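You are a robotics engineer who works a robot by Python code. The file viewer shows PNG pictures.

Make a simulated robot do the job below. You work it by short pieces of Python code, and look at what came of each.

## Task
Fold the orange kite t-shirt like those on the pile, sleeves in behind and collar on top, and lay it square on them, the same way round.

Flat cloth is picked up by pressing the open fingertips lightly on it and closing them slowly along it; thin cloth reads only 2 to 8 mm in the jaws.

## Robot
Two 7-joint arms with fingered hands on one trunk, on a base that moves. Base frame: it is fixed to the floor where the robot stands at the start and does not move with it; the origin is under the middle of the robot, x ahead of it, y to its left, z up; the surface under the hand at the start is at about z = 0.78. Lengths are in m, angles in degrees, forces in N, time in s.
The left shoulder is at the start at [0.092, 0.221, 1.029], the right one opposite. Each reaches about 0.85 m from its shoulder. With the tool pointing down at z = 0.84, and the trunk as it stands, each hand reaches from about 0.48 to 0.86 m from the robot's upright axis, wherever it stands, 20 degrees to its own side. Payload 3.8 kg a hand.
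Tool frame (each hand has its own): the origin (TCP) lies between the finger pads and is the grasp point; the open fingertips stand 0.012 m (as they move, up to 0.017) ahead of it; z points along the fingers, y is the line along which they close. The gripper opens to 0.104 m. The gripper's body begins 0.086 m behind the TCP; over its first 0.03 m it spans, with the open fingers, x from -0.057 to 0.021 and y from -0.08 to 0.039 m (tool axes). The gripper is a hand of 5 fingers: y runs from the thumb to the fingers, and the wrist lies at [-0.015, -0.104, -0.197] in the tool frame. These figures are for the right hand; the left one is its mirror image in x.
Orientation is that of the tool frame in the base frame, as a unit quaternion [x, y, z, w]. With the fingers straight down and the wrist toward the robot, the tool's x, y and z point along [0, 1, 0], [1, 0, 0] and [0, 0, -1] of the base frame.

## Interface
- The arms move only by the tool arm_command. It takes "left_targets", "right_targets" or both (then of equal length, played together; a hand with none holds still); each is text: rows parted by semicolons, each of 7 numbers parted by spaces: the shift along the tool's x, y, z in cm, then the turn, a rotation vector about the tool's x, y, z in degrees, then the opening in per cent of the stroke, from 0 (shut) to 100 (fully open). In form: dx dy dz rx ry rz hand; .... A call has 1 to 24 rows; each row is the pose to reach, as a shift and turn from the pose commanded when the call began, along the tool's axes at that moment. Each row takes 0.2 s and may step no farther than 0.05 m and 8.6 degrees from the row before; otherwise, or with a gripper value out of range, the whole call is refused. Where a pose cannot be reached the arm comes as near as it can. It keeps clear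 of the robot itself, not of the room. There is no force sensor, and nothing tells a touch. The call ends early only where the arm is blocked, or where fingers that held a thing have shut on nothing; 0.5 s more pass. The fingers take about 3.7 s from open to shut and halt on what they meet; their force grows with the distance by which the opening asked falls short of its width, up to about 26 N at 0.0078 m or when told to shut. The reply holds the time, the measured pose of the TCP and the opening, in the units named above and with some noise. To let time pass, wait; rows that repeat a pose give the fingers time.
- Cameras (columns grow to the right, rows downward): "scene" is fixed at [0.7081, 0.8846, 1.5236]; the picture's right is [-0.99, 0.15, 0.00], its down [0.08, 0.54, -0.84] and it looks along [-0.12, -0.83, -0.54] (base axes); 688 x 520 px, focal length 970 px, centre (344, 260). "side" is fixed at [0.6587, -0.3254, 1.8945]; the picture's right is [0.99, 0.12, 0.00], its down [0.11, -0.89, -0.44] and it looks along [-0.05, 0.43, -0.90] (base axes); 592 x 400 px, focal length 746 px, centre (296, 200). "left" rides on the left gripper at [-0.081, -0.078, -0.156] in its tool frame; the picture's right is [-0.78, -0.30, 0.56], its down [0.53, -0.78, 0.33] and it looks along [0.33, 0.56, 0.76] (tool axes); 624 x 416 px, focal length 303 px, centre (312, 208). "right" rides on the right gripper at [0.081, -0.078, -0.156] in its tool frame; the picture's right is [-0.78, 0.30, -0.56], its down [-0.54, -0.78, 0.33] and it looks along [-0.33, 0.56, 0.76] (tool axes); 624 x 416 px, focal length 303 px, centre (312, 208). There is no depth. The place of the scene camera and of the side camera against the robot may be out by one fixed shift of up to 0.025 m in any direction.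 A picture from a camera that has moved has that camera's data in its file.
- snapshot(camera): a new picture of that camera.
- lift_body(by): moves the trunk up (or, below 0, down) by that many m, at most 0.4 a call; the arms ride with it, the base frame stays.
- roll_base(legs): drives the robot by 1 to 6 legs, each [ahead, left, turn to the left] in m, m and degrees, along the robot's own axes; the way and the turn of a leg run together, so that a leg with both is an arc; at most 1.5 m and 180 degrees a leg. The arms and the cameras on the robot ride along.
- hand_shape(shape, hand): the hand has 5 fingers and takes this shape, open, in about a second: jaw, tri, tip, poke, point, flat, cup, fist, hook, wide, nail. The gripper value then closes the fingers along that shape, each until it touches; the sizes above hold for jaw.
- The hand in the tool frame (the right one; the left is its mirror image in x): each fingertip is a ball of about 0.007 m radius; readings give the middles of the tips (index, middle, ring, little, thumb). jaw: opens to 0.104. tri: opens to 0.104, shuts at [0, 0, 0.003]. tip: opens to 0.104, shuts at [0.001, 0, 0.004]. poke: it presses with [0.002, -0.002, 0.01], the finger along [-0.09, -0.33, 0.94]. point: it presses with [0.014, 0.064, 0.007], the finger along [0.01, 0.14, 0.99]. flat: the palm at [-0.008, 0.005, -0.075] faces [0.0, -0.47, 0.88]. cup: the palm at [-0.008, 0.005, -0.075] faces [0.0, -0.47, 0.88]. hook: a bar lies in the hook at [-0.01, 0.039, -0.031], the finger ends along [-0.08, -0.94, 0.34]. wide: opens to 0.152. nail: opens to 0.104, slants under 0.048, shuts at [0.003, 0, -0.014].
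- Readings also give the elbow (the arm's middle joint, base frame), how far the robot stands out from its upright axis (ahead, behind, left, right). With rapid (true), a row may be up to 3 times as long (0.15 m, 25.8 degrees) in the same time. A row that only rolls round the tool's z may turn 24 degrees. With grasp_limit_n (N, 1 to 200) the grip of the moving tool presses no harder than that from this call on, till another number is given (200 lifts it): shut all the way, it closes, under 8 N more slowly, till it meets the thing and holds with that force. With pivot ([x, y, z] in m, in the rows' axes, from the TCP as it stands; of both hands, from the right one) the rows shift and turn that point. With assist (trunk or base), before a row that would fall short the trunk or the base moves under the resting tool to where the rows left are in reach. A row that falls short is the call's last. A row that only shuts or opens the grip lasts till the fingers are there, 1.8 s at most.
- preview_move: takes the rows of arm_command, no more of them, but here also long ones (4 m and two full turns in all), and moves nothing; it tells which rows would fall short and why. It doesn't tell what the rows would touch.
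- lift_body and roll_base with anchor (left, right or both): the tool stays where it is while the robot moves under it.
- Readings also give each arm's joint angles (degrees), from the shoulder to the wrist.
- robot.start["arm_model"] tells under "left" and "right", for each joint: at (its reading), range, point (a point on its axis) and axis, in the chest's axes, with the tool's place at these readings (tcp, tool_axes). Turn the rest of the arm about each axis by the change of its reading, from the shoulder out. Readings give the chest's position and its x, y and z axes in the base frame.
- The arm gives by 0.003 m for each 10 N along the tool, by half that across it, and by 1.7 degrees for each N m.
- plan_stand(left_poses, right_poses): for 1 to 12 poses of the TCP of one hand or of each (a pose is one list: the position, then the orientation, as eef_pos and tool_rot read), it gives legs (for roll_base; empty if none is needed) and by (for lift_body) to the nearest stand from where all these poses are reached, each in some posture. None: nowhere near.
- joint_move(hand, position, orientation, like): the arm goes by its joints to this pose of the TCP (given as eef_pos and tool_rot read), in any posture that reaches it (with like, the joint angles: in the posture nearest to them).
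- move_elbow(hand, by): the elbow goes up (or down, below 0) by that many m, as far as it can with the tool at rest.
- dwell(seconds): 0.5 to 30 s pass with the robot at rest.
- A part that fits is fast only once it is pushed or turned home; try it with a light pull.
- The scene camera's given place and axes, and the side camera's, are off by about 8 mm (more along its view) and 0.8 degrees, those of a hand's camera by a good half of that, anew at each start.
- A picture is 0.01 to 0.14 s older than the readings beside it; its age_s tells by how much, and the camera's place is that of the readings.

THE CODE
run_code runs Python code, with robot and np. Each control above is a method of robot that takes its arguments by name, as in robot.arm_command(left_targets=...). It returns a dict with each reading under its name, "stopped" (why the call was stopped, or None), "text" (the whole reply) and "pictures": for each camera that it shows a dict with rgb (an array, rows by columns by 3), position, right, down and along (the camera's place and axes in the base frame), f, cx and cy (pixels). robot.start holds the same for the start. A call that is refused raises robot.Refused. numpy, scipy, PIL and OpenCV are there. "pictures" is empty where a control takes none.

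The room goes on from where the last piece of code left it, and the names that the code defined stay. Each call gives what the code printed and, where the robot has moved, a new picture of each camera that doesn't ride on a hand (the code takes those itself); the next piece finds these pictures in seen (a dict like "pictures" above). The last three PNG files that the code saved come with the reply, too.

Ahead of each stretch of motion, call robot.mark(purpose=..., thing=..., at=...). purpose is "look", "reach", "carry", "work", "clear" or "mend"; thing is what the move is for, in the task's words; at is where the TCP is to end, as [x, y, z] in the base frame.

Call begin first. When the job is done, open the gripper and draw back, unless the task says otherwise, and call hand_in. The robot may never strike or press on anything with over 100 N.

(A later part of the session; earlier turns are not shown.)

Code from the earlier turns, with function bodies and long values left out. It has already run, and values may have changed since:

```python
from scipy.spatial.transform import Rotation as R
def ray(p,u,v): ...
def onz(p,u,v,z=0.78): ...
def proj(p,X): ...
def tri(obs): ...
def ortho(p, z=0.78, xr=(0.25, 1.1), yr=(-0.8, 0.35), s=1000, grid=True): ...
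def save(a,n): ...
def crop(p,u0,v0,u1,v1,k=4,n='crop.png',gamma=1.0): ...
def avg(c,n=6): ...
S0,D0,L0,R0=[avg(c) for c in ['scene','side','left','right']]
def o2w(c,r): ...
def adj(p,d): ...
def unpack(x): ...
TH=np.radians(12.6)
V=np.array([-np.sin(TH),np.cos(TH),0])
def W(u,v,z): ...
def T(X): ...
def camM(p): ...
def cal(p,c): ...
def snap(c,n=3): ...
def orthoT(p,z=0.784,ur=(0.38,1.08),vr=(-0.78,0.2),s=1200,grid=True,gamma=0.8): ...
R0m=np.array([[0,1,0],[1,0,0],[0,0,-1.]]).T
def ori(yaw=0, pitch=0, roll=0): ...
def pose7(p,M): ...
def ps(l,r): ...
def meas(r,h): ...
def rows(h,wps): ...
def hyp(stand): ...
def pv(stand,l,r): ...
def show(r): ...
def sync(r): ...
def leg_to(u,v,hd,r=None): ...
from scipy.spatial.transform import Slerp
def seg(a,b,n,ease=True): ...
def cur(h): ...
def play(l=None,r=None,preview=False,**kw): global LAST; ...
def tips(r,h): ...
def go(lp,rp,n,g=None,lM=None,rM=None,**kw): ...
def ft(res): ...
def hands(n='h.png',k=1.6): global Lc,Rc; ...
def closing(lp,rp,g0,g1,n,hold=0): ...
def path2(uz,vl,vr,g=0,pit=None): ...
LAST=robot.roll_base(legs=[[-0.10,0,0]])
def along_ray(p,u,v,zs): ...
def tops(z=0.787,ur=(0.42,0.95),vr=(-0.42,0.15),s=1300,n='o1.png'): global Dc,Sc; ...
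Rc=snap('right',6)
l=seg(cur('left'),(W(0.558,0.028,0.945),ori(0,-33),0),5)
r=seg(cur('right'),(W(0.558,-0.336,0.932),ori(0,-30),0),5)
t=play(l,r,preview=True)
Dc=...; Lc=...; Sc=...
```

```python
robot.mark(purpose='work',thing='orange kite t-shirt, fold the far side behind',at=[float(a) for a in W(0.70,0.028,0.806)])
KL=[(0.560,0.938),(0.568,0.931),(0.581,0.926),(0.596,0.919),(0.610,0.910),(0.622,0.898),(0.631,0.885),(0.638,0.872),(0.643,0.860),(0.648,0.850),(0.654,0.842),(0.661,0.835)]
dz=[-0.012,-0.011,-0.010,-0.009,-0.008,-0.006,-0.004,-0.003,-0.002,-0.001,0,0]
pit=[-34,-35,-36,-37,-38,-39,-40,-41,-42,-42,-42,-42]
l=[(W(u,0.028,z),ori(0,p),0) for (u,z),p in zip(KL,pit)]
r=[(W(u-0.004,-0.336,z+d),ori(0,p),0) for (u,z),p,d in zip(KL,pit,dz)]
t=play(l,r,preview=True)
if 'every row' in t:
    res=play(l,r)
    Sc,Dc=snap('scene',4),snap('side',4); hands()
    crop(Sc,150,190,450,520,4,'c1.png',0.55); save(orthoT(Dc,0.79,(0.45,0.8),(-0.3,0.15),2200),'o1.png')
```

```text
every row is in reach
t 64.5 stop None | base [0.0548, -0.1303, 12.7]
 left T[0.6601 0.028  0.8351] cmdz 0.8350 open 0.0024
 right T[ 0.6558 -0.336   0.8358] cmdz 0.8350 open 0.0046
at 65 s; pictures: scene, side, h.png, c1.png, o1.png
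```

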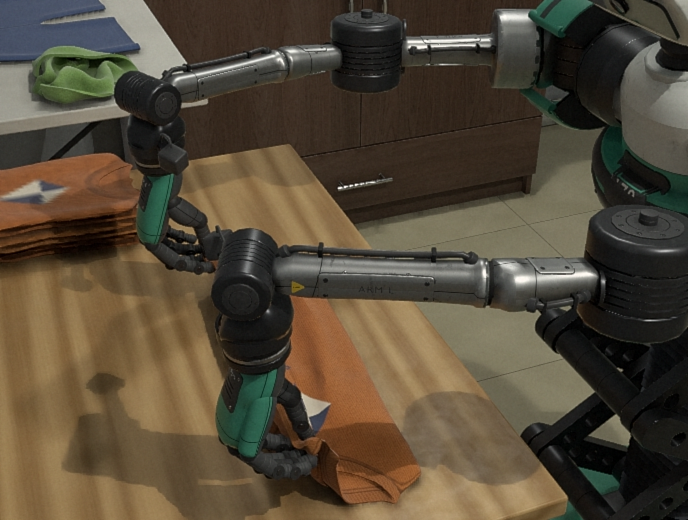

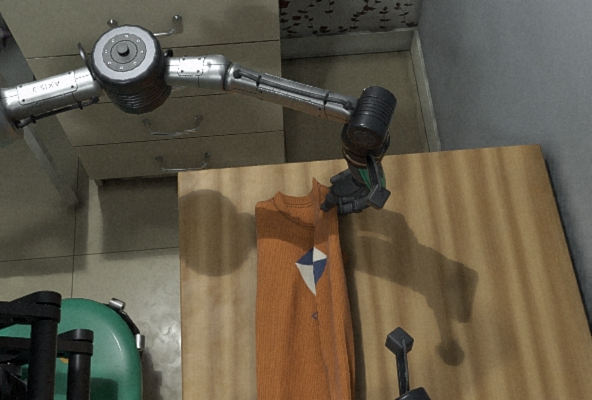

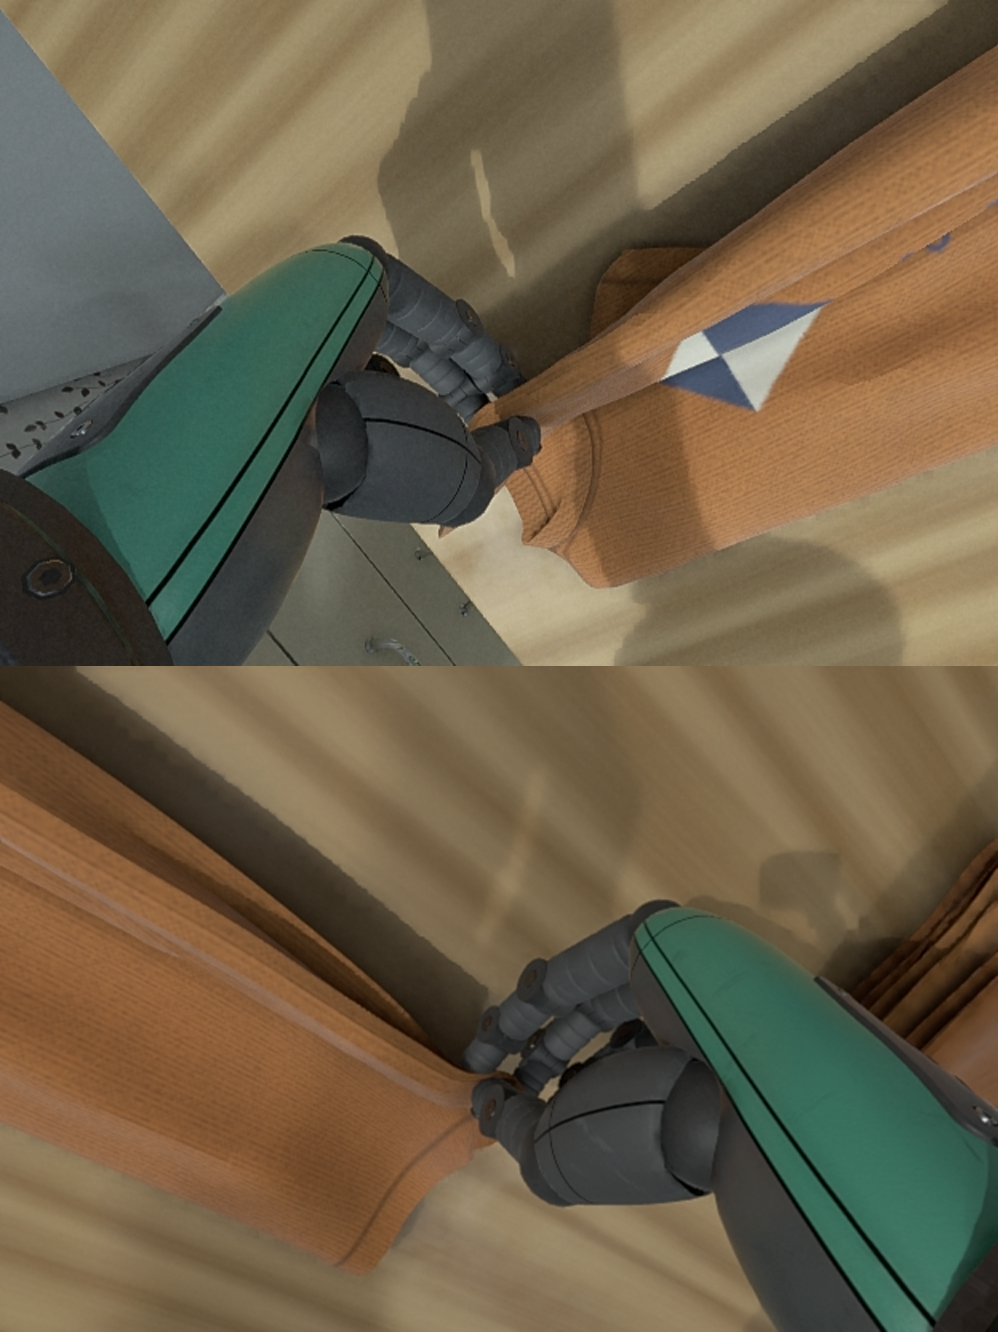

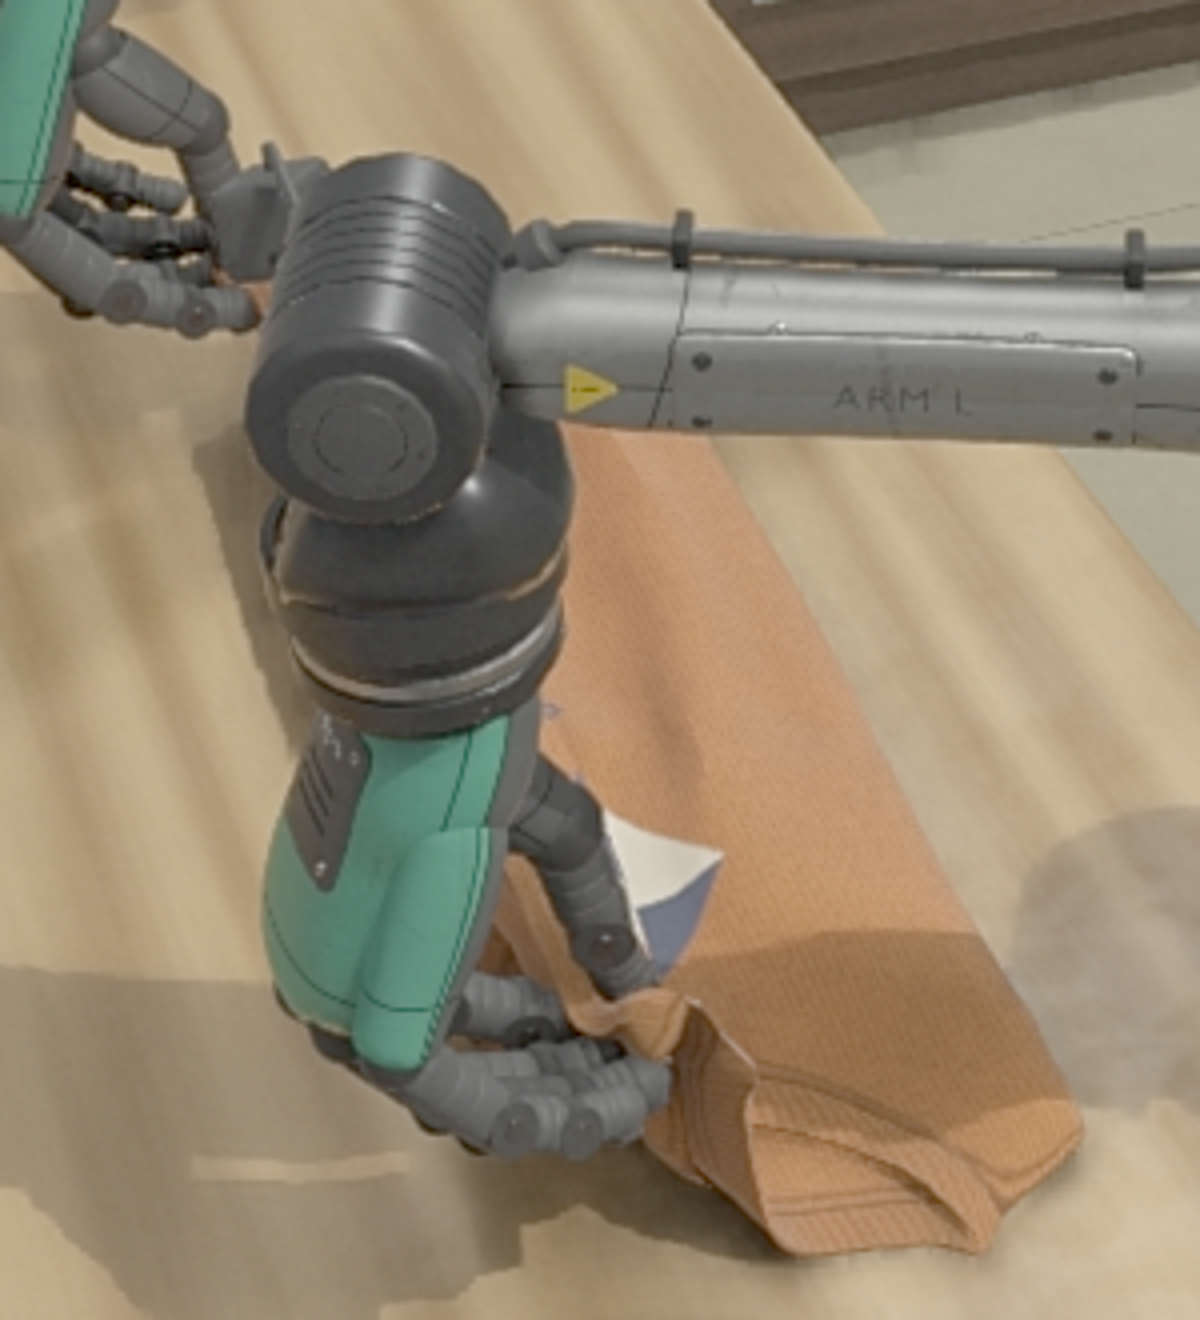

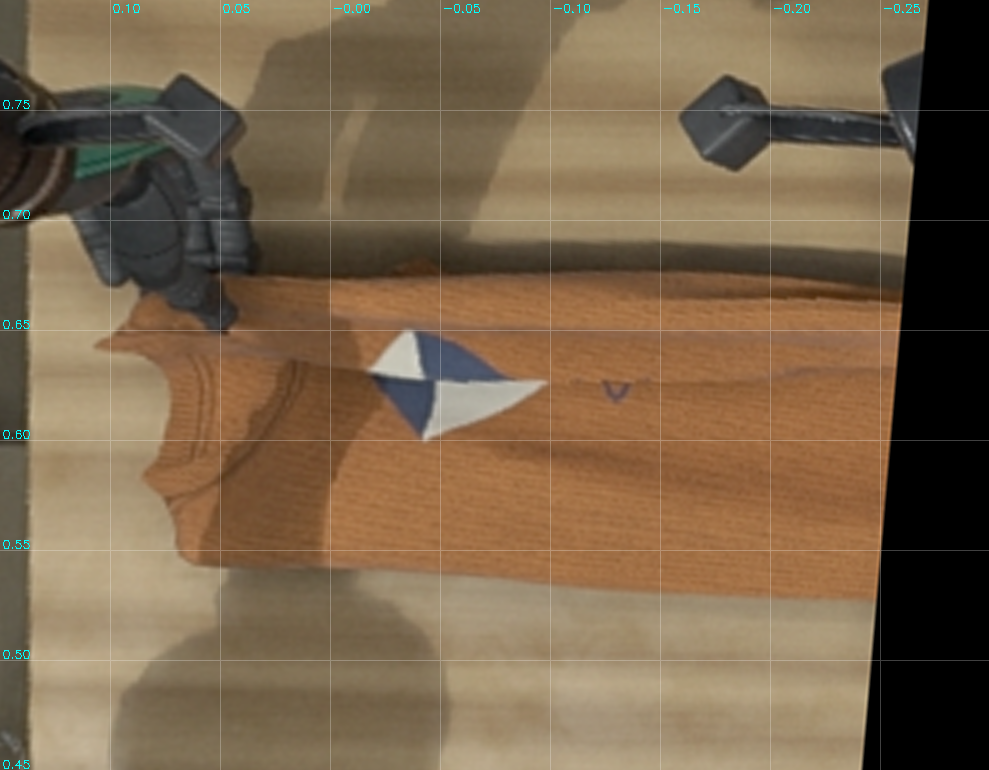

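```python
KL=[(0.668,0.830),(0.676,0.825),(0.684,0.820),(0.692,0.816),(0.699,0.812),(0.705,0.809),(0.709,0.807)]
pit=[-42,-41,-40,-38,-36,-35,-34]
l=[(W(u,0.028,z),ori(0,p),0) for (u,z),p in zip(KL,pit)]
r=[(W(u-0.004-0.0007*i,-0.336,z),ori(0,p),0) for i,((u,z),p) in enumerate(zip(KL,pit))]
t=play(l,r,preview=True)
if 'every row' in t:
    res=play(l,r)
    Sc,Dc=snap('scene',4),snap('side',4); hands()
    save(orthoT(Dc,0.79,(0.45,0.8),(-0.3,0.15),2200),'o1.png')
    save(np.hstack([orthoT(Lc,0.79,(0.45,0.8),(-0.2,0.12),2200),orthoT(Rc,0.79,(0.45,0.8),(-0.42,-0.1),2200)]),'o2.png')
```

```text
every row is in reach
t 66.9 stop None | base [0.0548, -0.1303, 12.7]
 left T[0.7092 0.0281 0.8068] cmdz 0.8070 open 0.0024
 right T[ 0.7005 -0.3358  0.8075] cmdz 0.8070 open 0.0046
at 67 s; pictures: scene, side, h.png, o1.png, o2.png
```

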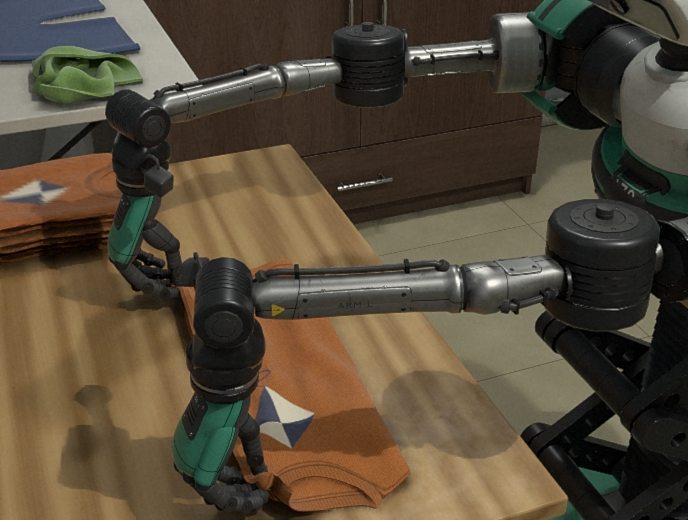

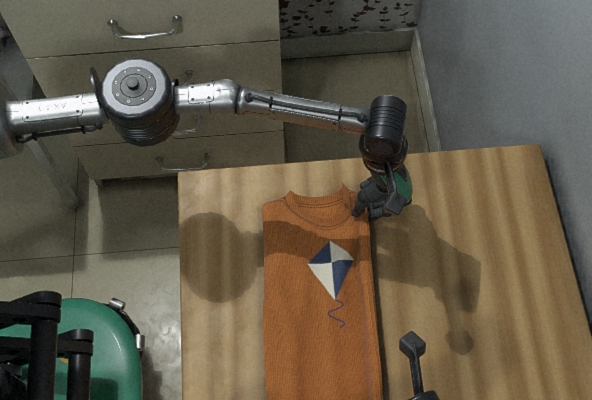

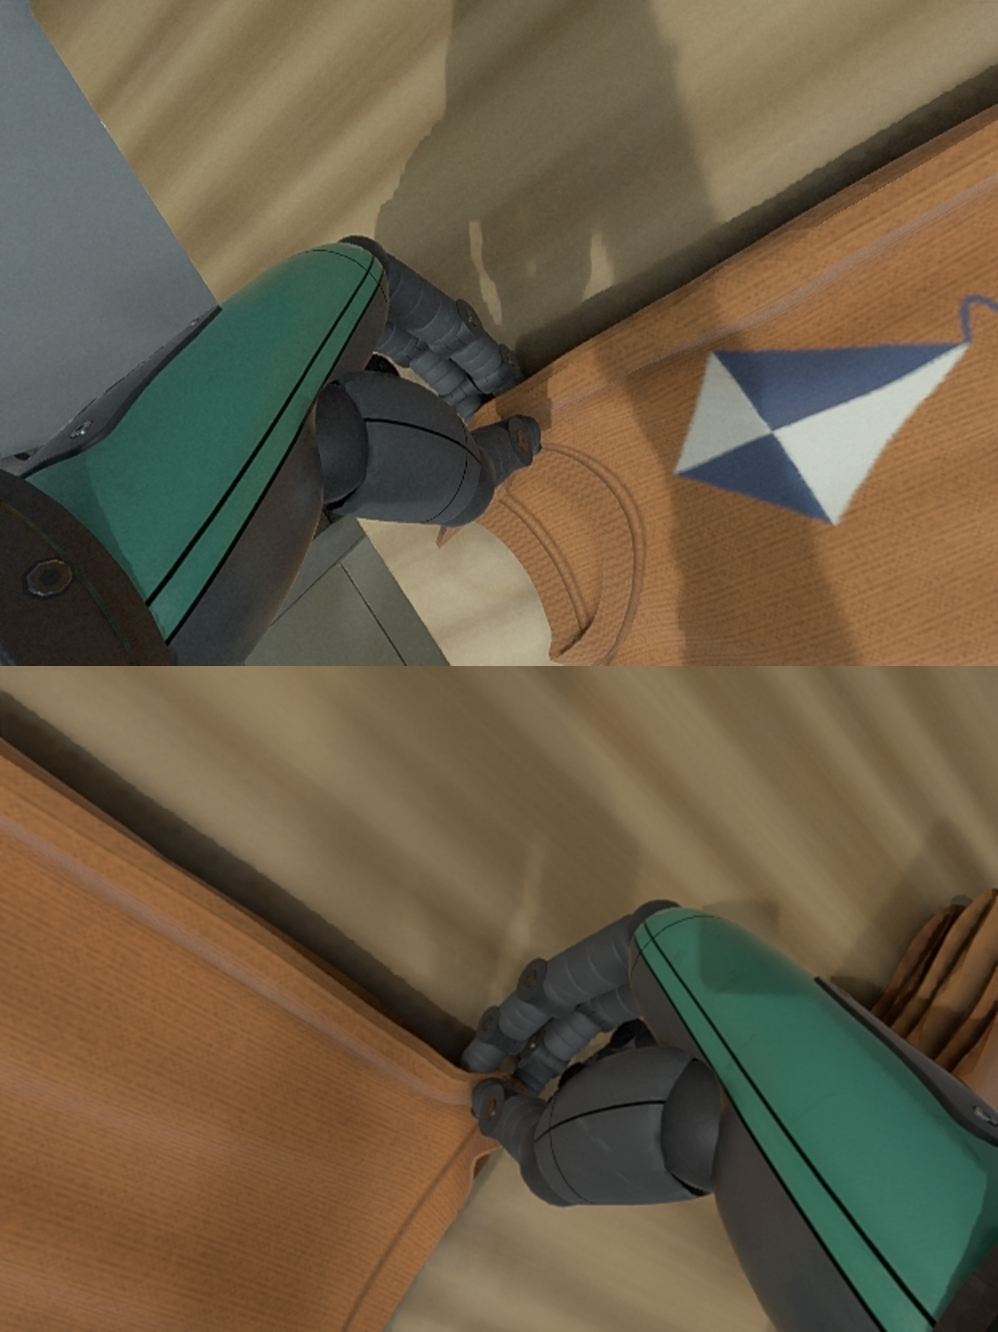

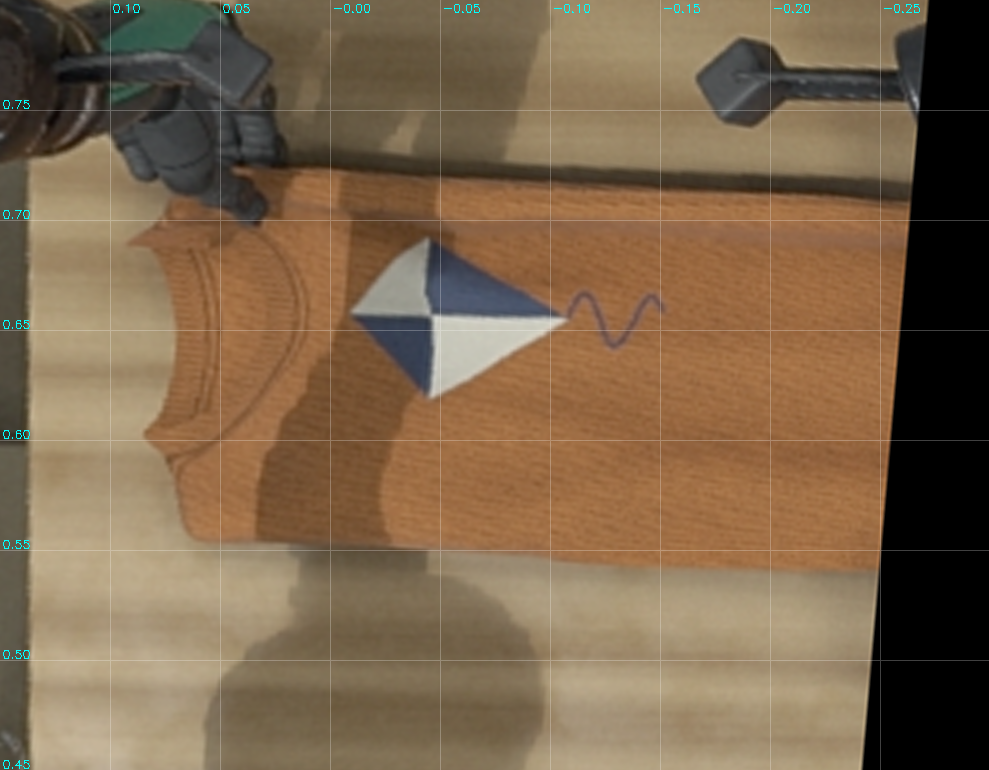

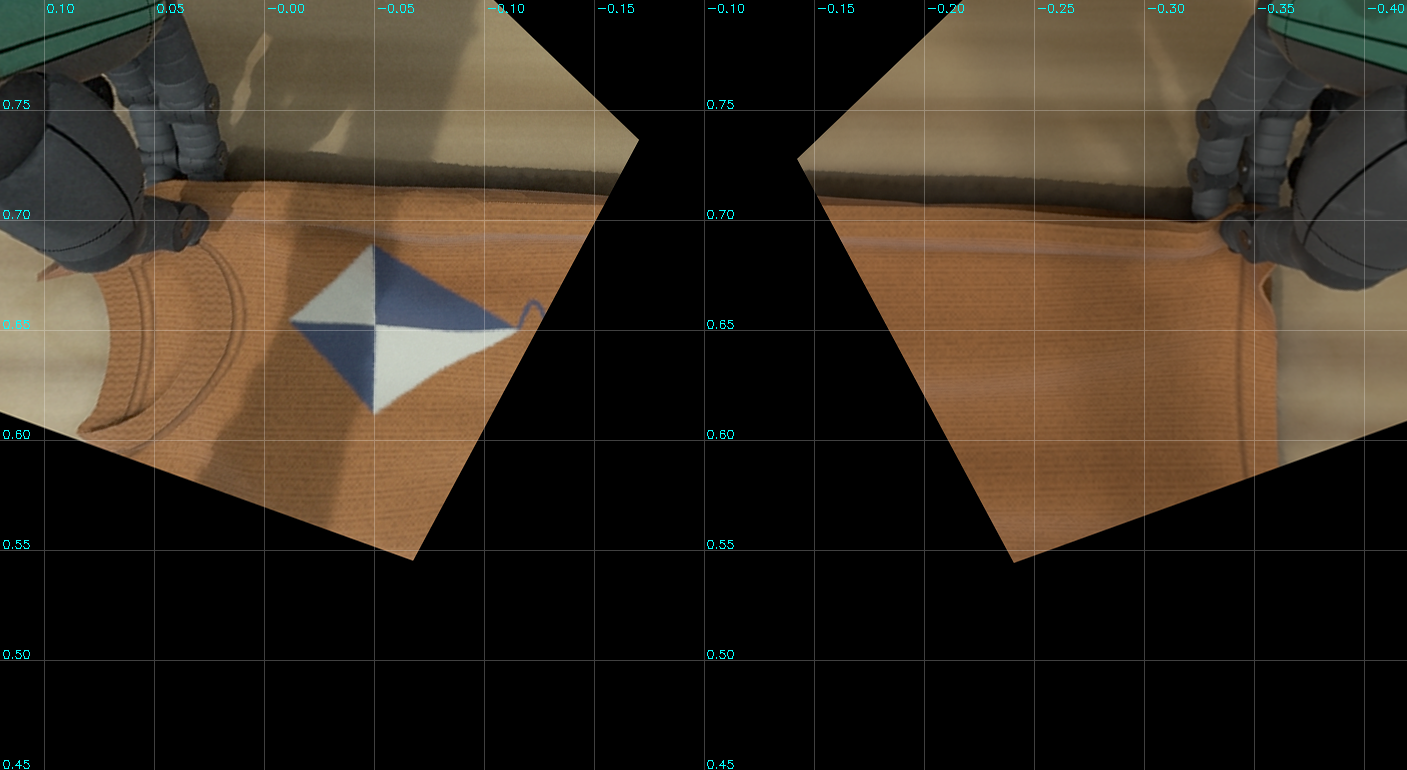

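```python
robot.mark(purpose='clear',thing='orange kite t-shirt, far fold',at=[float(a) for a in W(0.71,0.028,0.88)])
K=[(0,0.805,-34,0),(0,0.804,-34,6),(0,0.804,-33,12),(0,0.805,-31,18),(0.001,0.807,-28,24),(0.002,0.810,-24,30),(0.003,0.815,-18,36),(0.004,0.823,-12,42),(0.004,0.835,-6,48),(0.003,0.852,-2,54),(0.0,0.87,0,58),(-0.003,0.885,0,60)]
l=[(W(0.709+du,0.028,z),ori(0,p),g) for du,z,p,g in K]; r=[(W(0.701+du,-0.336,z),ori(0,p),g) for du,z,p,g in K]
t=play(l,r,preview=True)
if 'every row' in t:
    res=play(l,r); hands(); tops(0.792,(0.45,0.8),(-0.42,0.15),1300)
    save(np.hstack([orthoT(Lc,0.792,(0.45,0.8),(-0.2,0.12),2200),orthoT(Rc,0.792,(0.45,0.8),(-0.42,-0.1),2200)]),'o2.png')
```

```text
every row is in reach
t 69.9 stop None | base [0.0548, -0.1303, 12.7]
 left T[0.7056 0.0283 0.885 ] cmdz 0.8850 open 0.0619
 right T[ 0.6974 -0.3368  0.886 ] cmdz 0.8850 open 0.0616
at 70 s; pictures: scene, side, h.png, o1.png, o2.png
```

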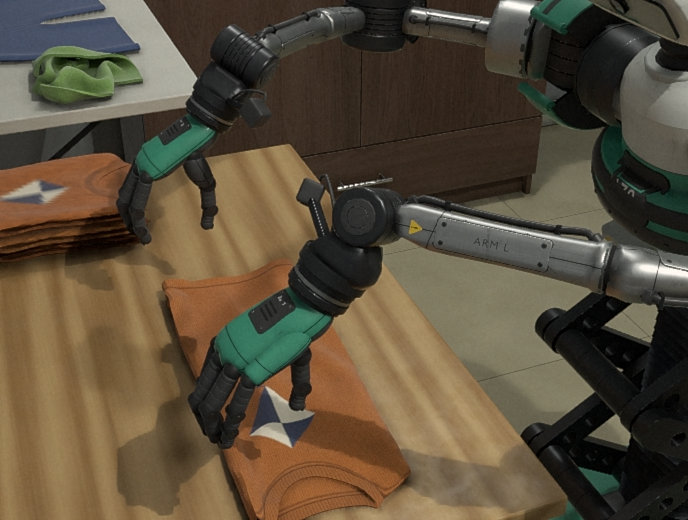

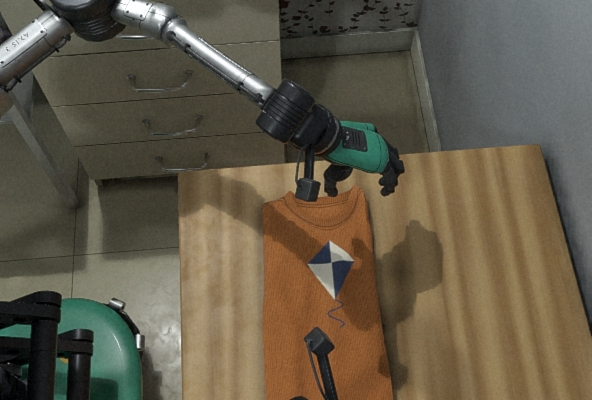

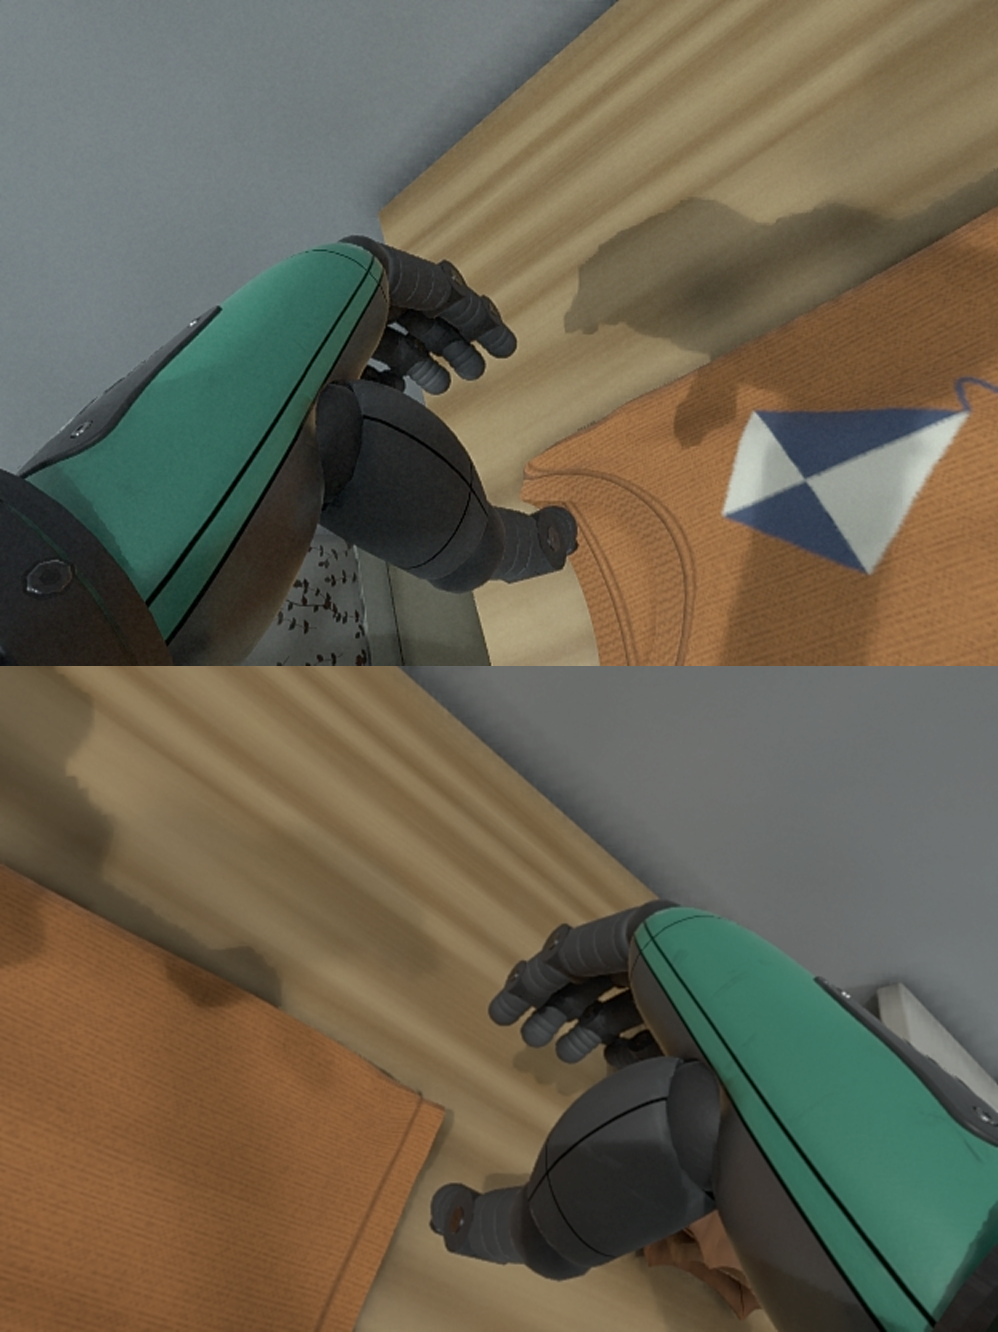

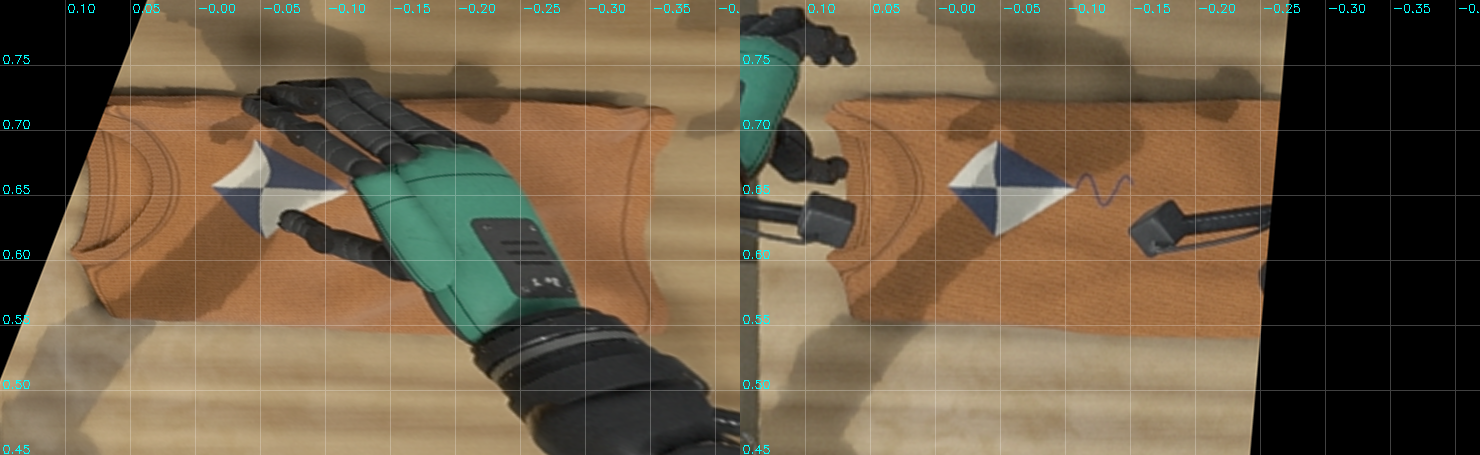

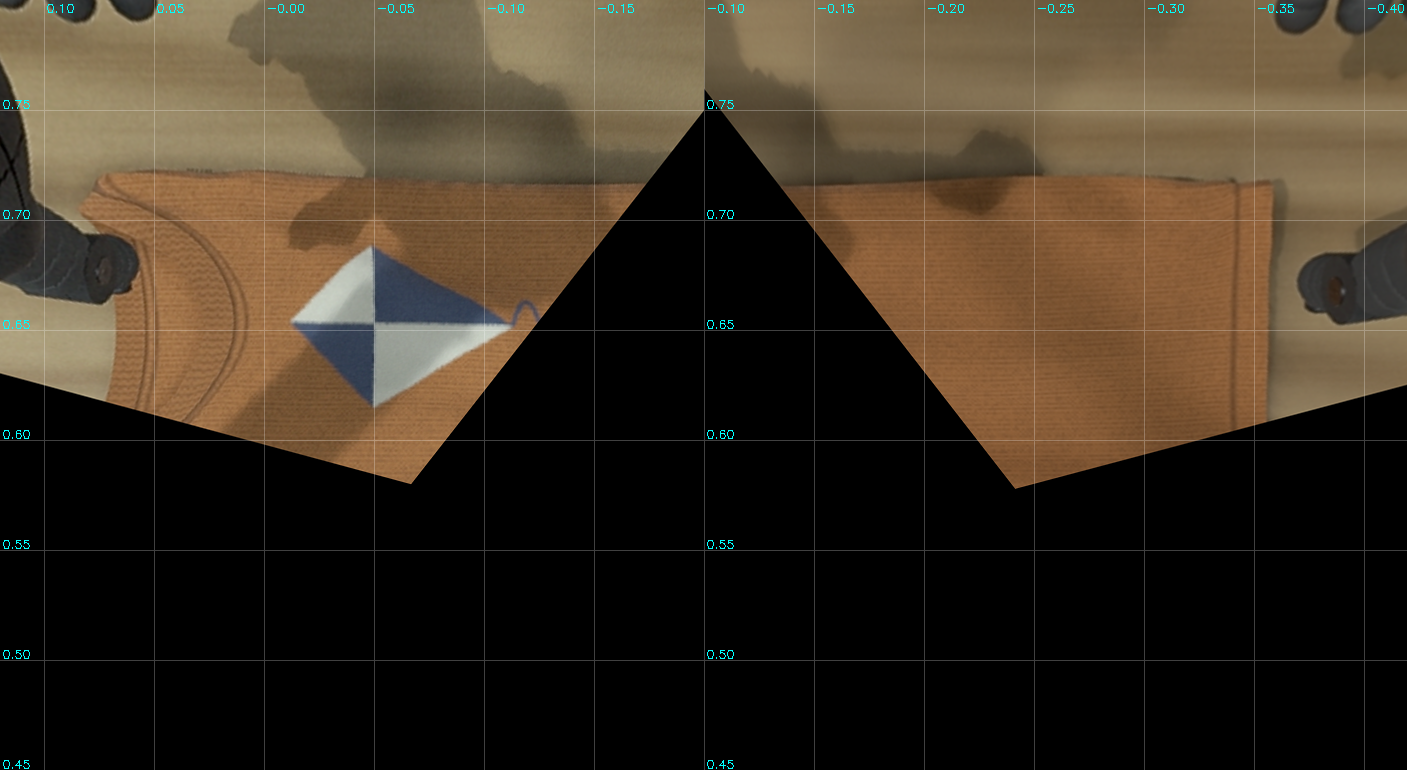

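```python
print(LAST['stands out'],LAST['robot x, y, heading'],LAST['trunk travel left (down, up)'],T(np.r_[LAST['robot x, y, heading'][:2],0]))
Dc=snap('side',5); Sc=snap('scene',5)
crop(Dc,0,150,220,400,4,'c1.png',0.55); crop(Sc,470,200,688,520,3,'c2.png',0.5)
crop(R0,200,310,460,416,4,'c3.png',0.5)
for z in (0.05,0.1,0.2): print(z,[np.round(T(onz(Dc,*uv,z)),3) for uv in [(142,380),(141,342),(120,302),(80,299)]])
R0c=cal(R0,'right')
print([np.round(T(onz(R0c,*uv,0)),3) for uv in [(254,344),(254,349),(272,350)]])
```

```text
[0.75, 0.36, 0.46, 0.48] [0.0548, -0.1303, 12.7] [-0.122, 0.334] [ 0.02505617 -0.1391162   0.        ]
0.05 [array([ 0.224, -0.028,  0.05 ]), array([0.221, 0.067, 0.05 ]), array([0.166, 0.177, 0.05 ]), array([0.064, 0.194, 0.05 ])]
0.1 [array([ 0.233, -0.04 ,  0.1  ]), array([0.23 , 0.053, 0.1  ]), array([0.177, 0.159, 0.1  ]), array([0.077, 0.176, 0.1  ])]
0.2 [array([ 0.252, -0.064,  0.2  ]), array([0.249, 0.023, 0.2  ]), array([0.199, 0.124, 0.2  ]), array([0.105, 0.14 , 0.2  ])]
[array([ 0.457, -0.678,  0.   ]), array([ 0.44 , -0.682,  0.   ]), array([ 0.447, -0.76 ,  0.   ])]
at 70 s; pictures: c1.png, c2.png, c3.png
```

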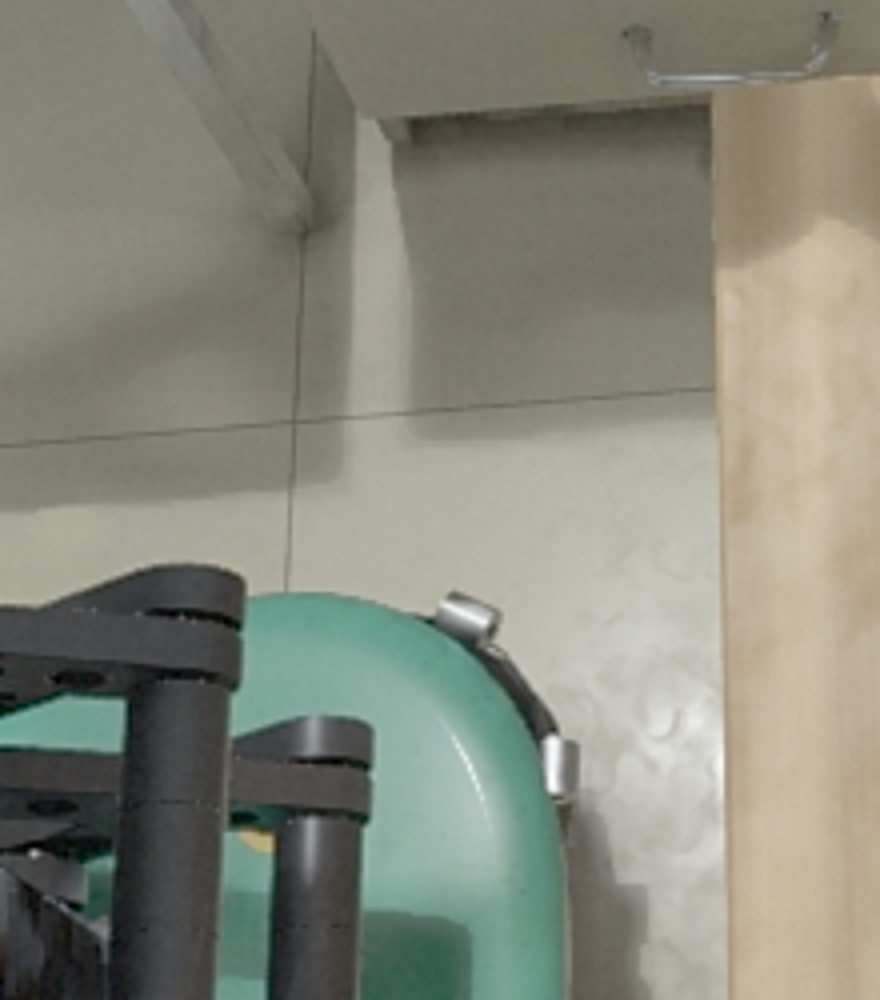

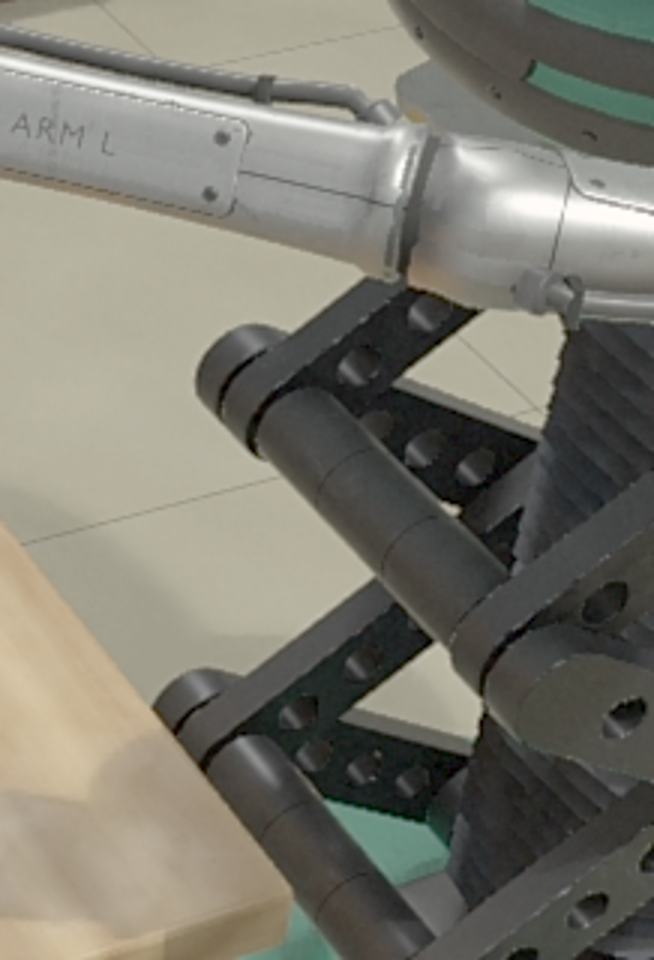

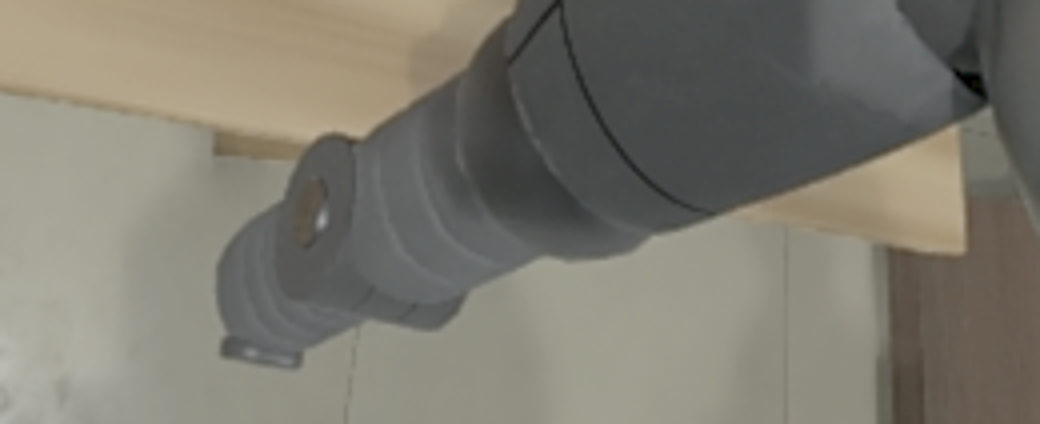

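```python
def hyp(stand):
    x,y,h=LAST['robot x, y, heading']; c0=np.array([x,y,0]); Q0=R.from_euler('z',h,degrees=True).as_matrix()
    c=W(stand[0],stand[1],0); Q=R.from_euler('z',TH+np.radians(stand[2])).as_matrix()
    return lambda p,M:(c0+Q0@Q.T@(p-c),Q0@Q.T@M)
AL,RO,DD=15,10,0.132
def pair(u,v,z,yaw,pitch=0,d=None,g=0):
    # pitch turns the pair about the line between the hands
    d=DD if d is None else d
    Y=R.from_euler('z',TH+np.radians(yaw)).as_matrix(); Pm=R.from_euler('y',-np.radians(pitch)).as_matrix()
    out=[]
    for s in(1,-1):
        Ml=(R.from_euler('z',-s*AL,degrees=True)*R.from_euler('y',-PIT0,degrees=True)*R.from_euler('x',-s*RO,degrees=True)).as_matrix()@R0m
        out.append((W(u,v,z)+Y@np.array([0,s*d/2,0]),Y@Pm@Ml,g))
    return out
PIT0=5
def pvp(stand,keys):
    f=hyp(stand); ps=[pair(*k) for k in keys]
    a=robot.preview_move(left_targets=rows('left',[f(*p[0][:2])+(45,) for p in ps]),right_targets=rows('right',[f(*p[1][:2])+(45,) for p in ps]))
    print(stand,'\n'.join(x[:200] for x in a['text'].split('\n') if 'fingertips' not in x))
for stand in [(0.025,-0.139,-20),(0.05,-0.10,-25),(0.07,-0.08,-25),(0.07,-0.05,-30),(0.08,-0.03,-35),(0.08,0.0,-40)]:
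    h=np.radians(stand[2]); cu,cv=stand[0]+0.5*np.cos(h),stand[1]+0.5*np.sin(h)
    pvp(stand,[(0.66,-0.2,0.9,-50,0,0.22),(0.633,-0.152,0.86,-90),(0.633,-0.152,0.79,-90),(0.633,-0.152,0.92,-90),(0.633,-0.152,1.02,-90),((0.633+cu)/2,(cv-0.152)/2,1.04,(stand[2]-90)/2),(cu,cv,1.05,stand[2])])
```

```text
(0.025, -0.139, -20) right hand would fall short: row 5 (row 5: joint 2, 6 at its end (1 is at the shoulder); short by 0.03 m and 0.0 degrees; another posture of the arm reaches the last pose; with assist the robot looks 
(0.05, -0.1, -25) every row is in reach
(0.07, -0.08, -25) every row is in reach
(0.07, -0.05, -30) every row is in reach
(0.08, -0.03, -35) every row is in reach
(0.08, 0.0, -40) every row is in reach
at 70 s; pictures: scene, side
```

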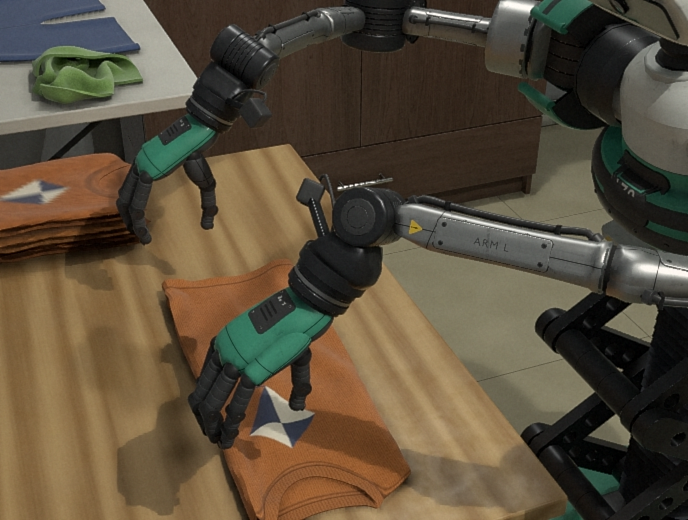

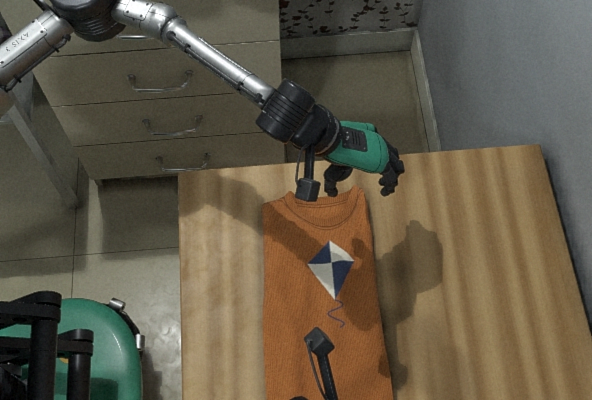

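```python
robot.mark(purpose='reach',thing='orange kite t-shirt, middle of the folded strip',at=[float(a) for a in W(0.699,-0.152,0.80)])
lg=leg_to(0.07,-0.05,-32); print(lg)
LAST=robot.roll_base(legs=[lg]); sync(LAST); show(LAST); print(T(np.r_[LAST['robot x, y, heading'][:2],0]))
hands(); tops(0.792,(0.45,0.8),(-0.42,0.15),1300)
def multi(keys,ns):
    # keys: list of (leftpose,rightpose); smooth path through them from the commanded pose
    from scipy.interpolate import PchipInterpolator as PI
    from scipy.spatial.transform import RotationSpline
    tt=np.r_[0,np.cumsum(ns)]; out=[]
    for j,h in enumerate(('left','right')):
        ks=[cur(h)]+[k[j] for k in keys]
        fp=PI(tt,np.array([k[0] for k in ks])); fg=PI(tt,[k[2] for k in ks]); sl=Slerp(tt,R.from_matrix([k[1] for k in ks]))
        out.append([(fp(t),sl(t).as_matrix(),float(np.clip(fg(t),0,100))) for t in range(1,tt[-1]+1)])
    return out
def steps(w,h):
    a=[cur(h)]+w
    return max(np.linalg.norm(x[0]-y[0]) for x,y in zip(a,a[1:])),max(np.degrees(R.from_matrix(x[1].T@y[1]).magnitude()) for x,y in zip(a,a[1:]))
l,r=multi([pair(0.635,-0.27,0.89,-55,0,0.21,58),pair(0.633,-0.152,0.84,-90,0,None,58)],[8,9])
print(steps(l,'left'),steps(r,'right')); t=play(l,r,preview=True)
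def camgap(l,r): return min(np.linalg.norm(a[0]+a[1]@[-0.081,-0.078,-0.156]-b[0]-b[1]@[0.081,-0.078,-0.156]) for a,b in zip(l,r))
print(camgap(l,r))
```

```text
[0.018971730625130318, 0.09932987269733588, -32.1]
t 72.0 stop None | base [0.0787, -0.0332, -20.5]
 left T[ 0.7324 -0.2816  0.8853] cmdz 0.8853 open 0.0619
 right T[ 0.5265 -0.5826  0.8856] cmdz 0.8856 open 0.0616
[ 0.06956229 -0.04956831  0.        ]
(np.float64(0.010550025895842625), np.float64(4.853308697288082)) (np.float64(0.036716566074527585), np.float64(3.8888888888888973))
every row is in reach
0.0780171858962998
at 72 s; pictures: scene, side, h.png, o1.png
```

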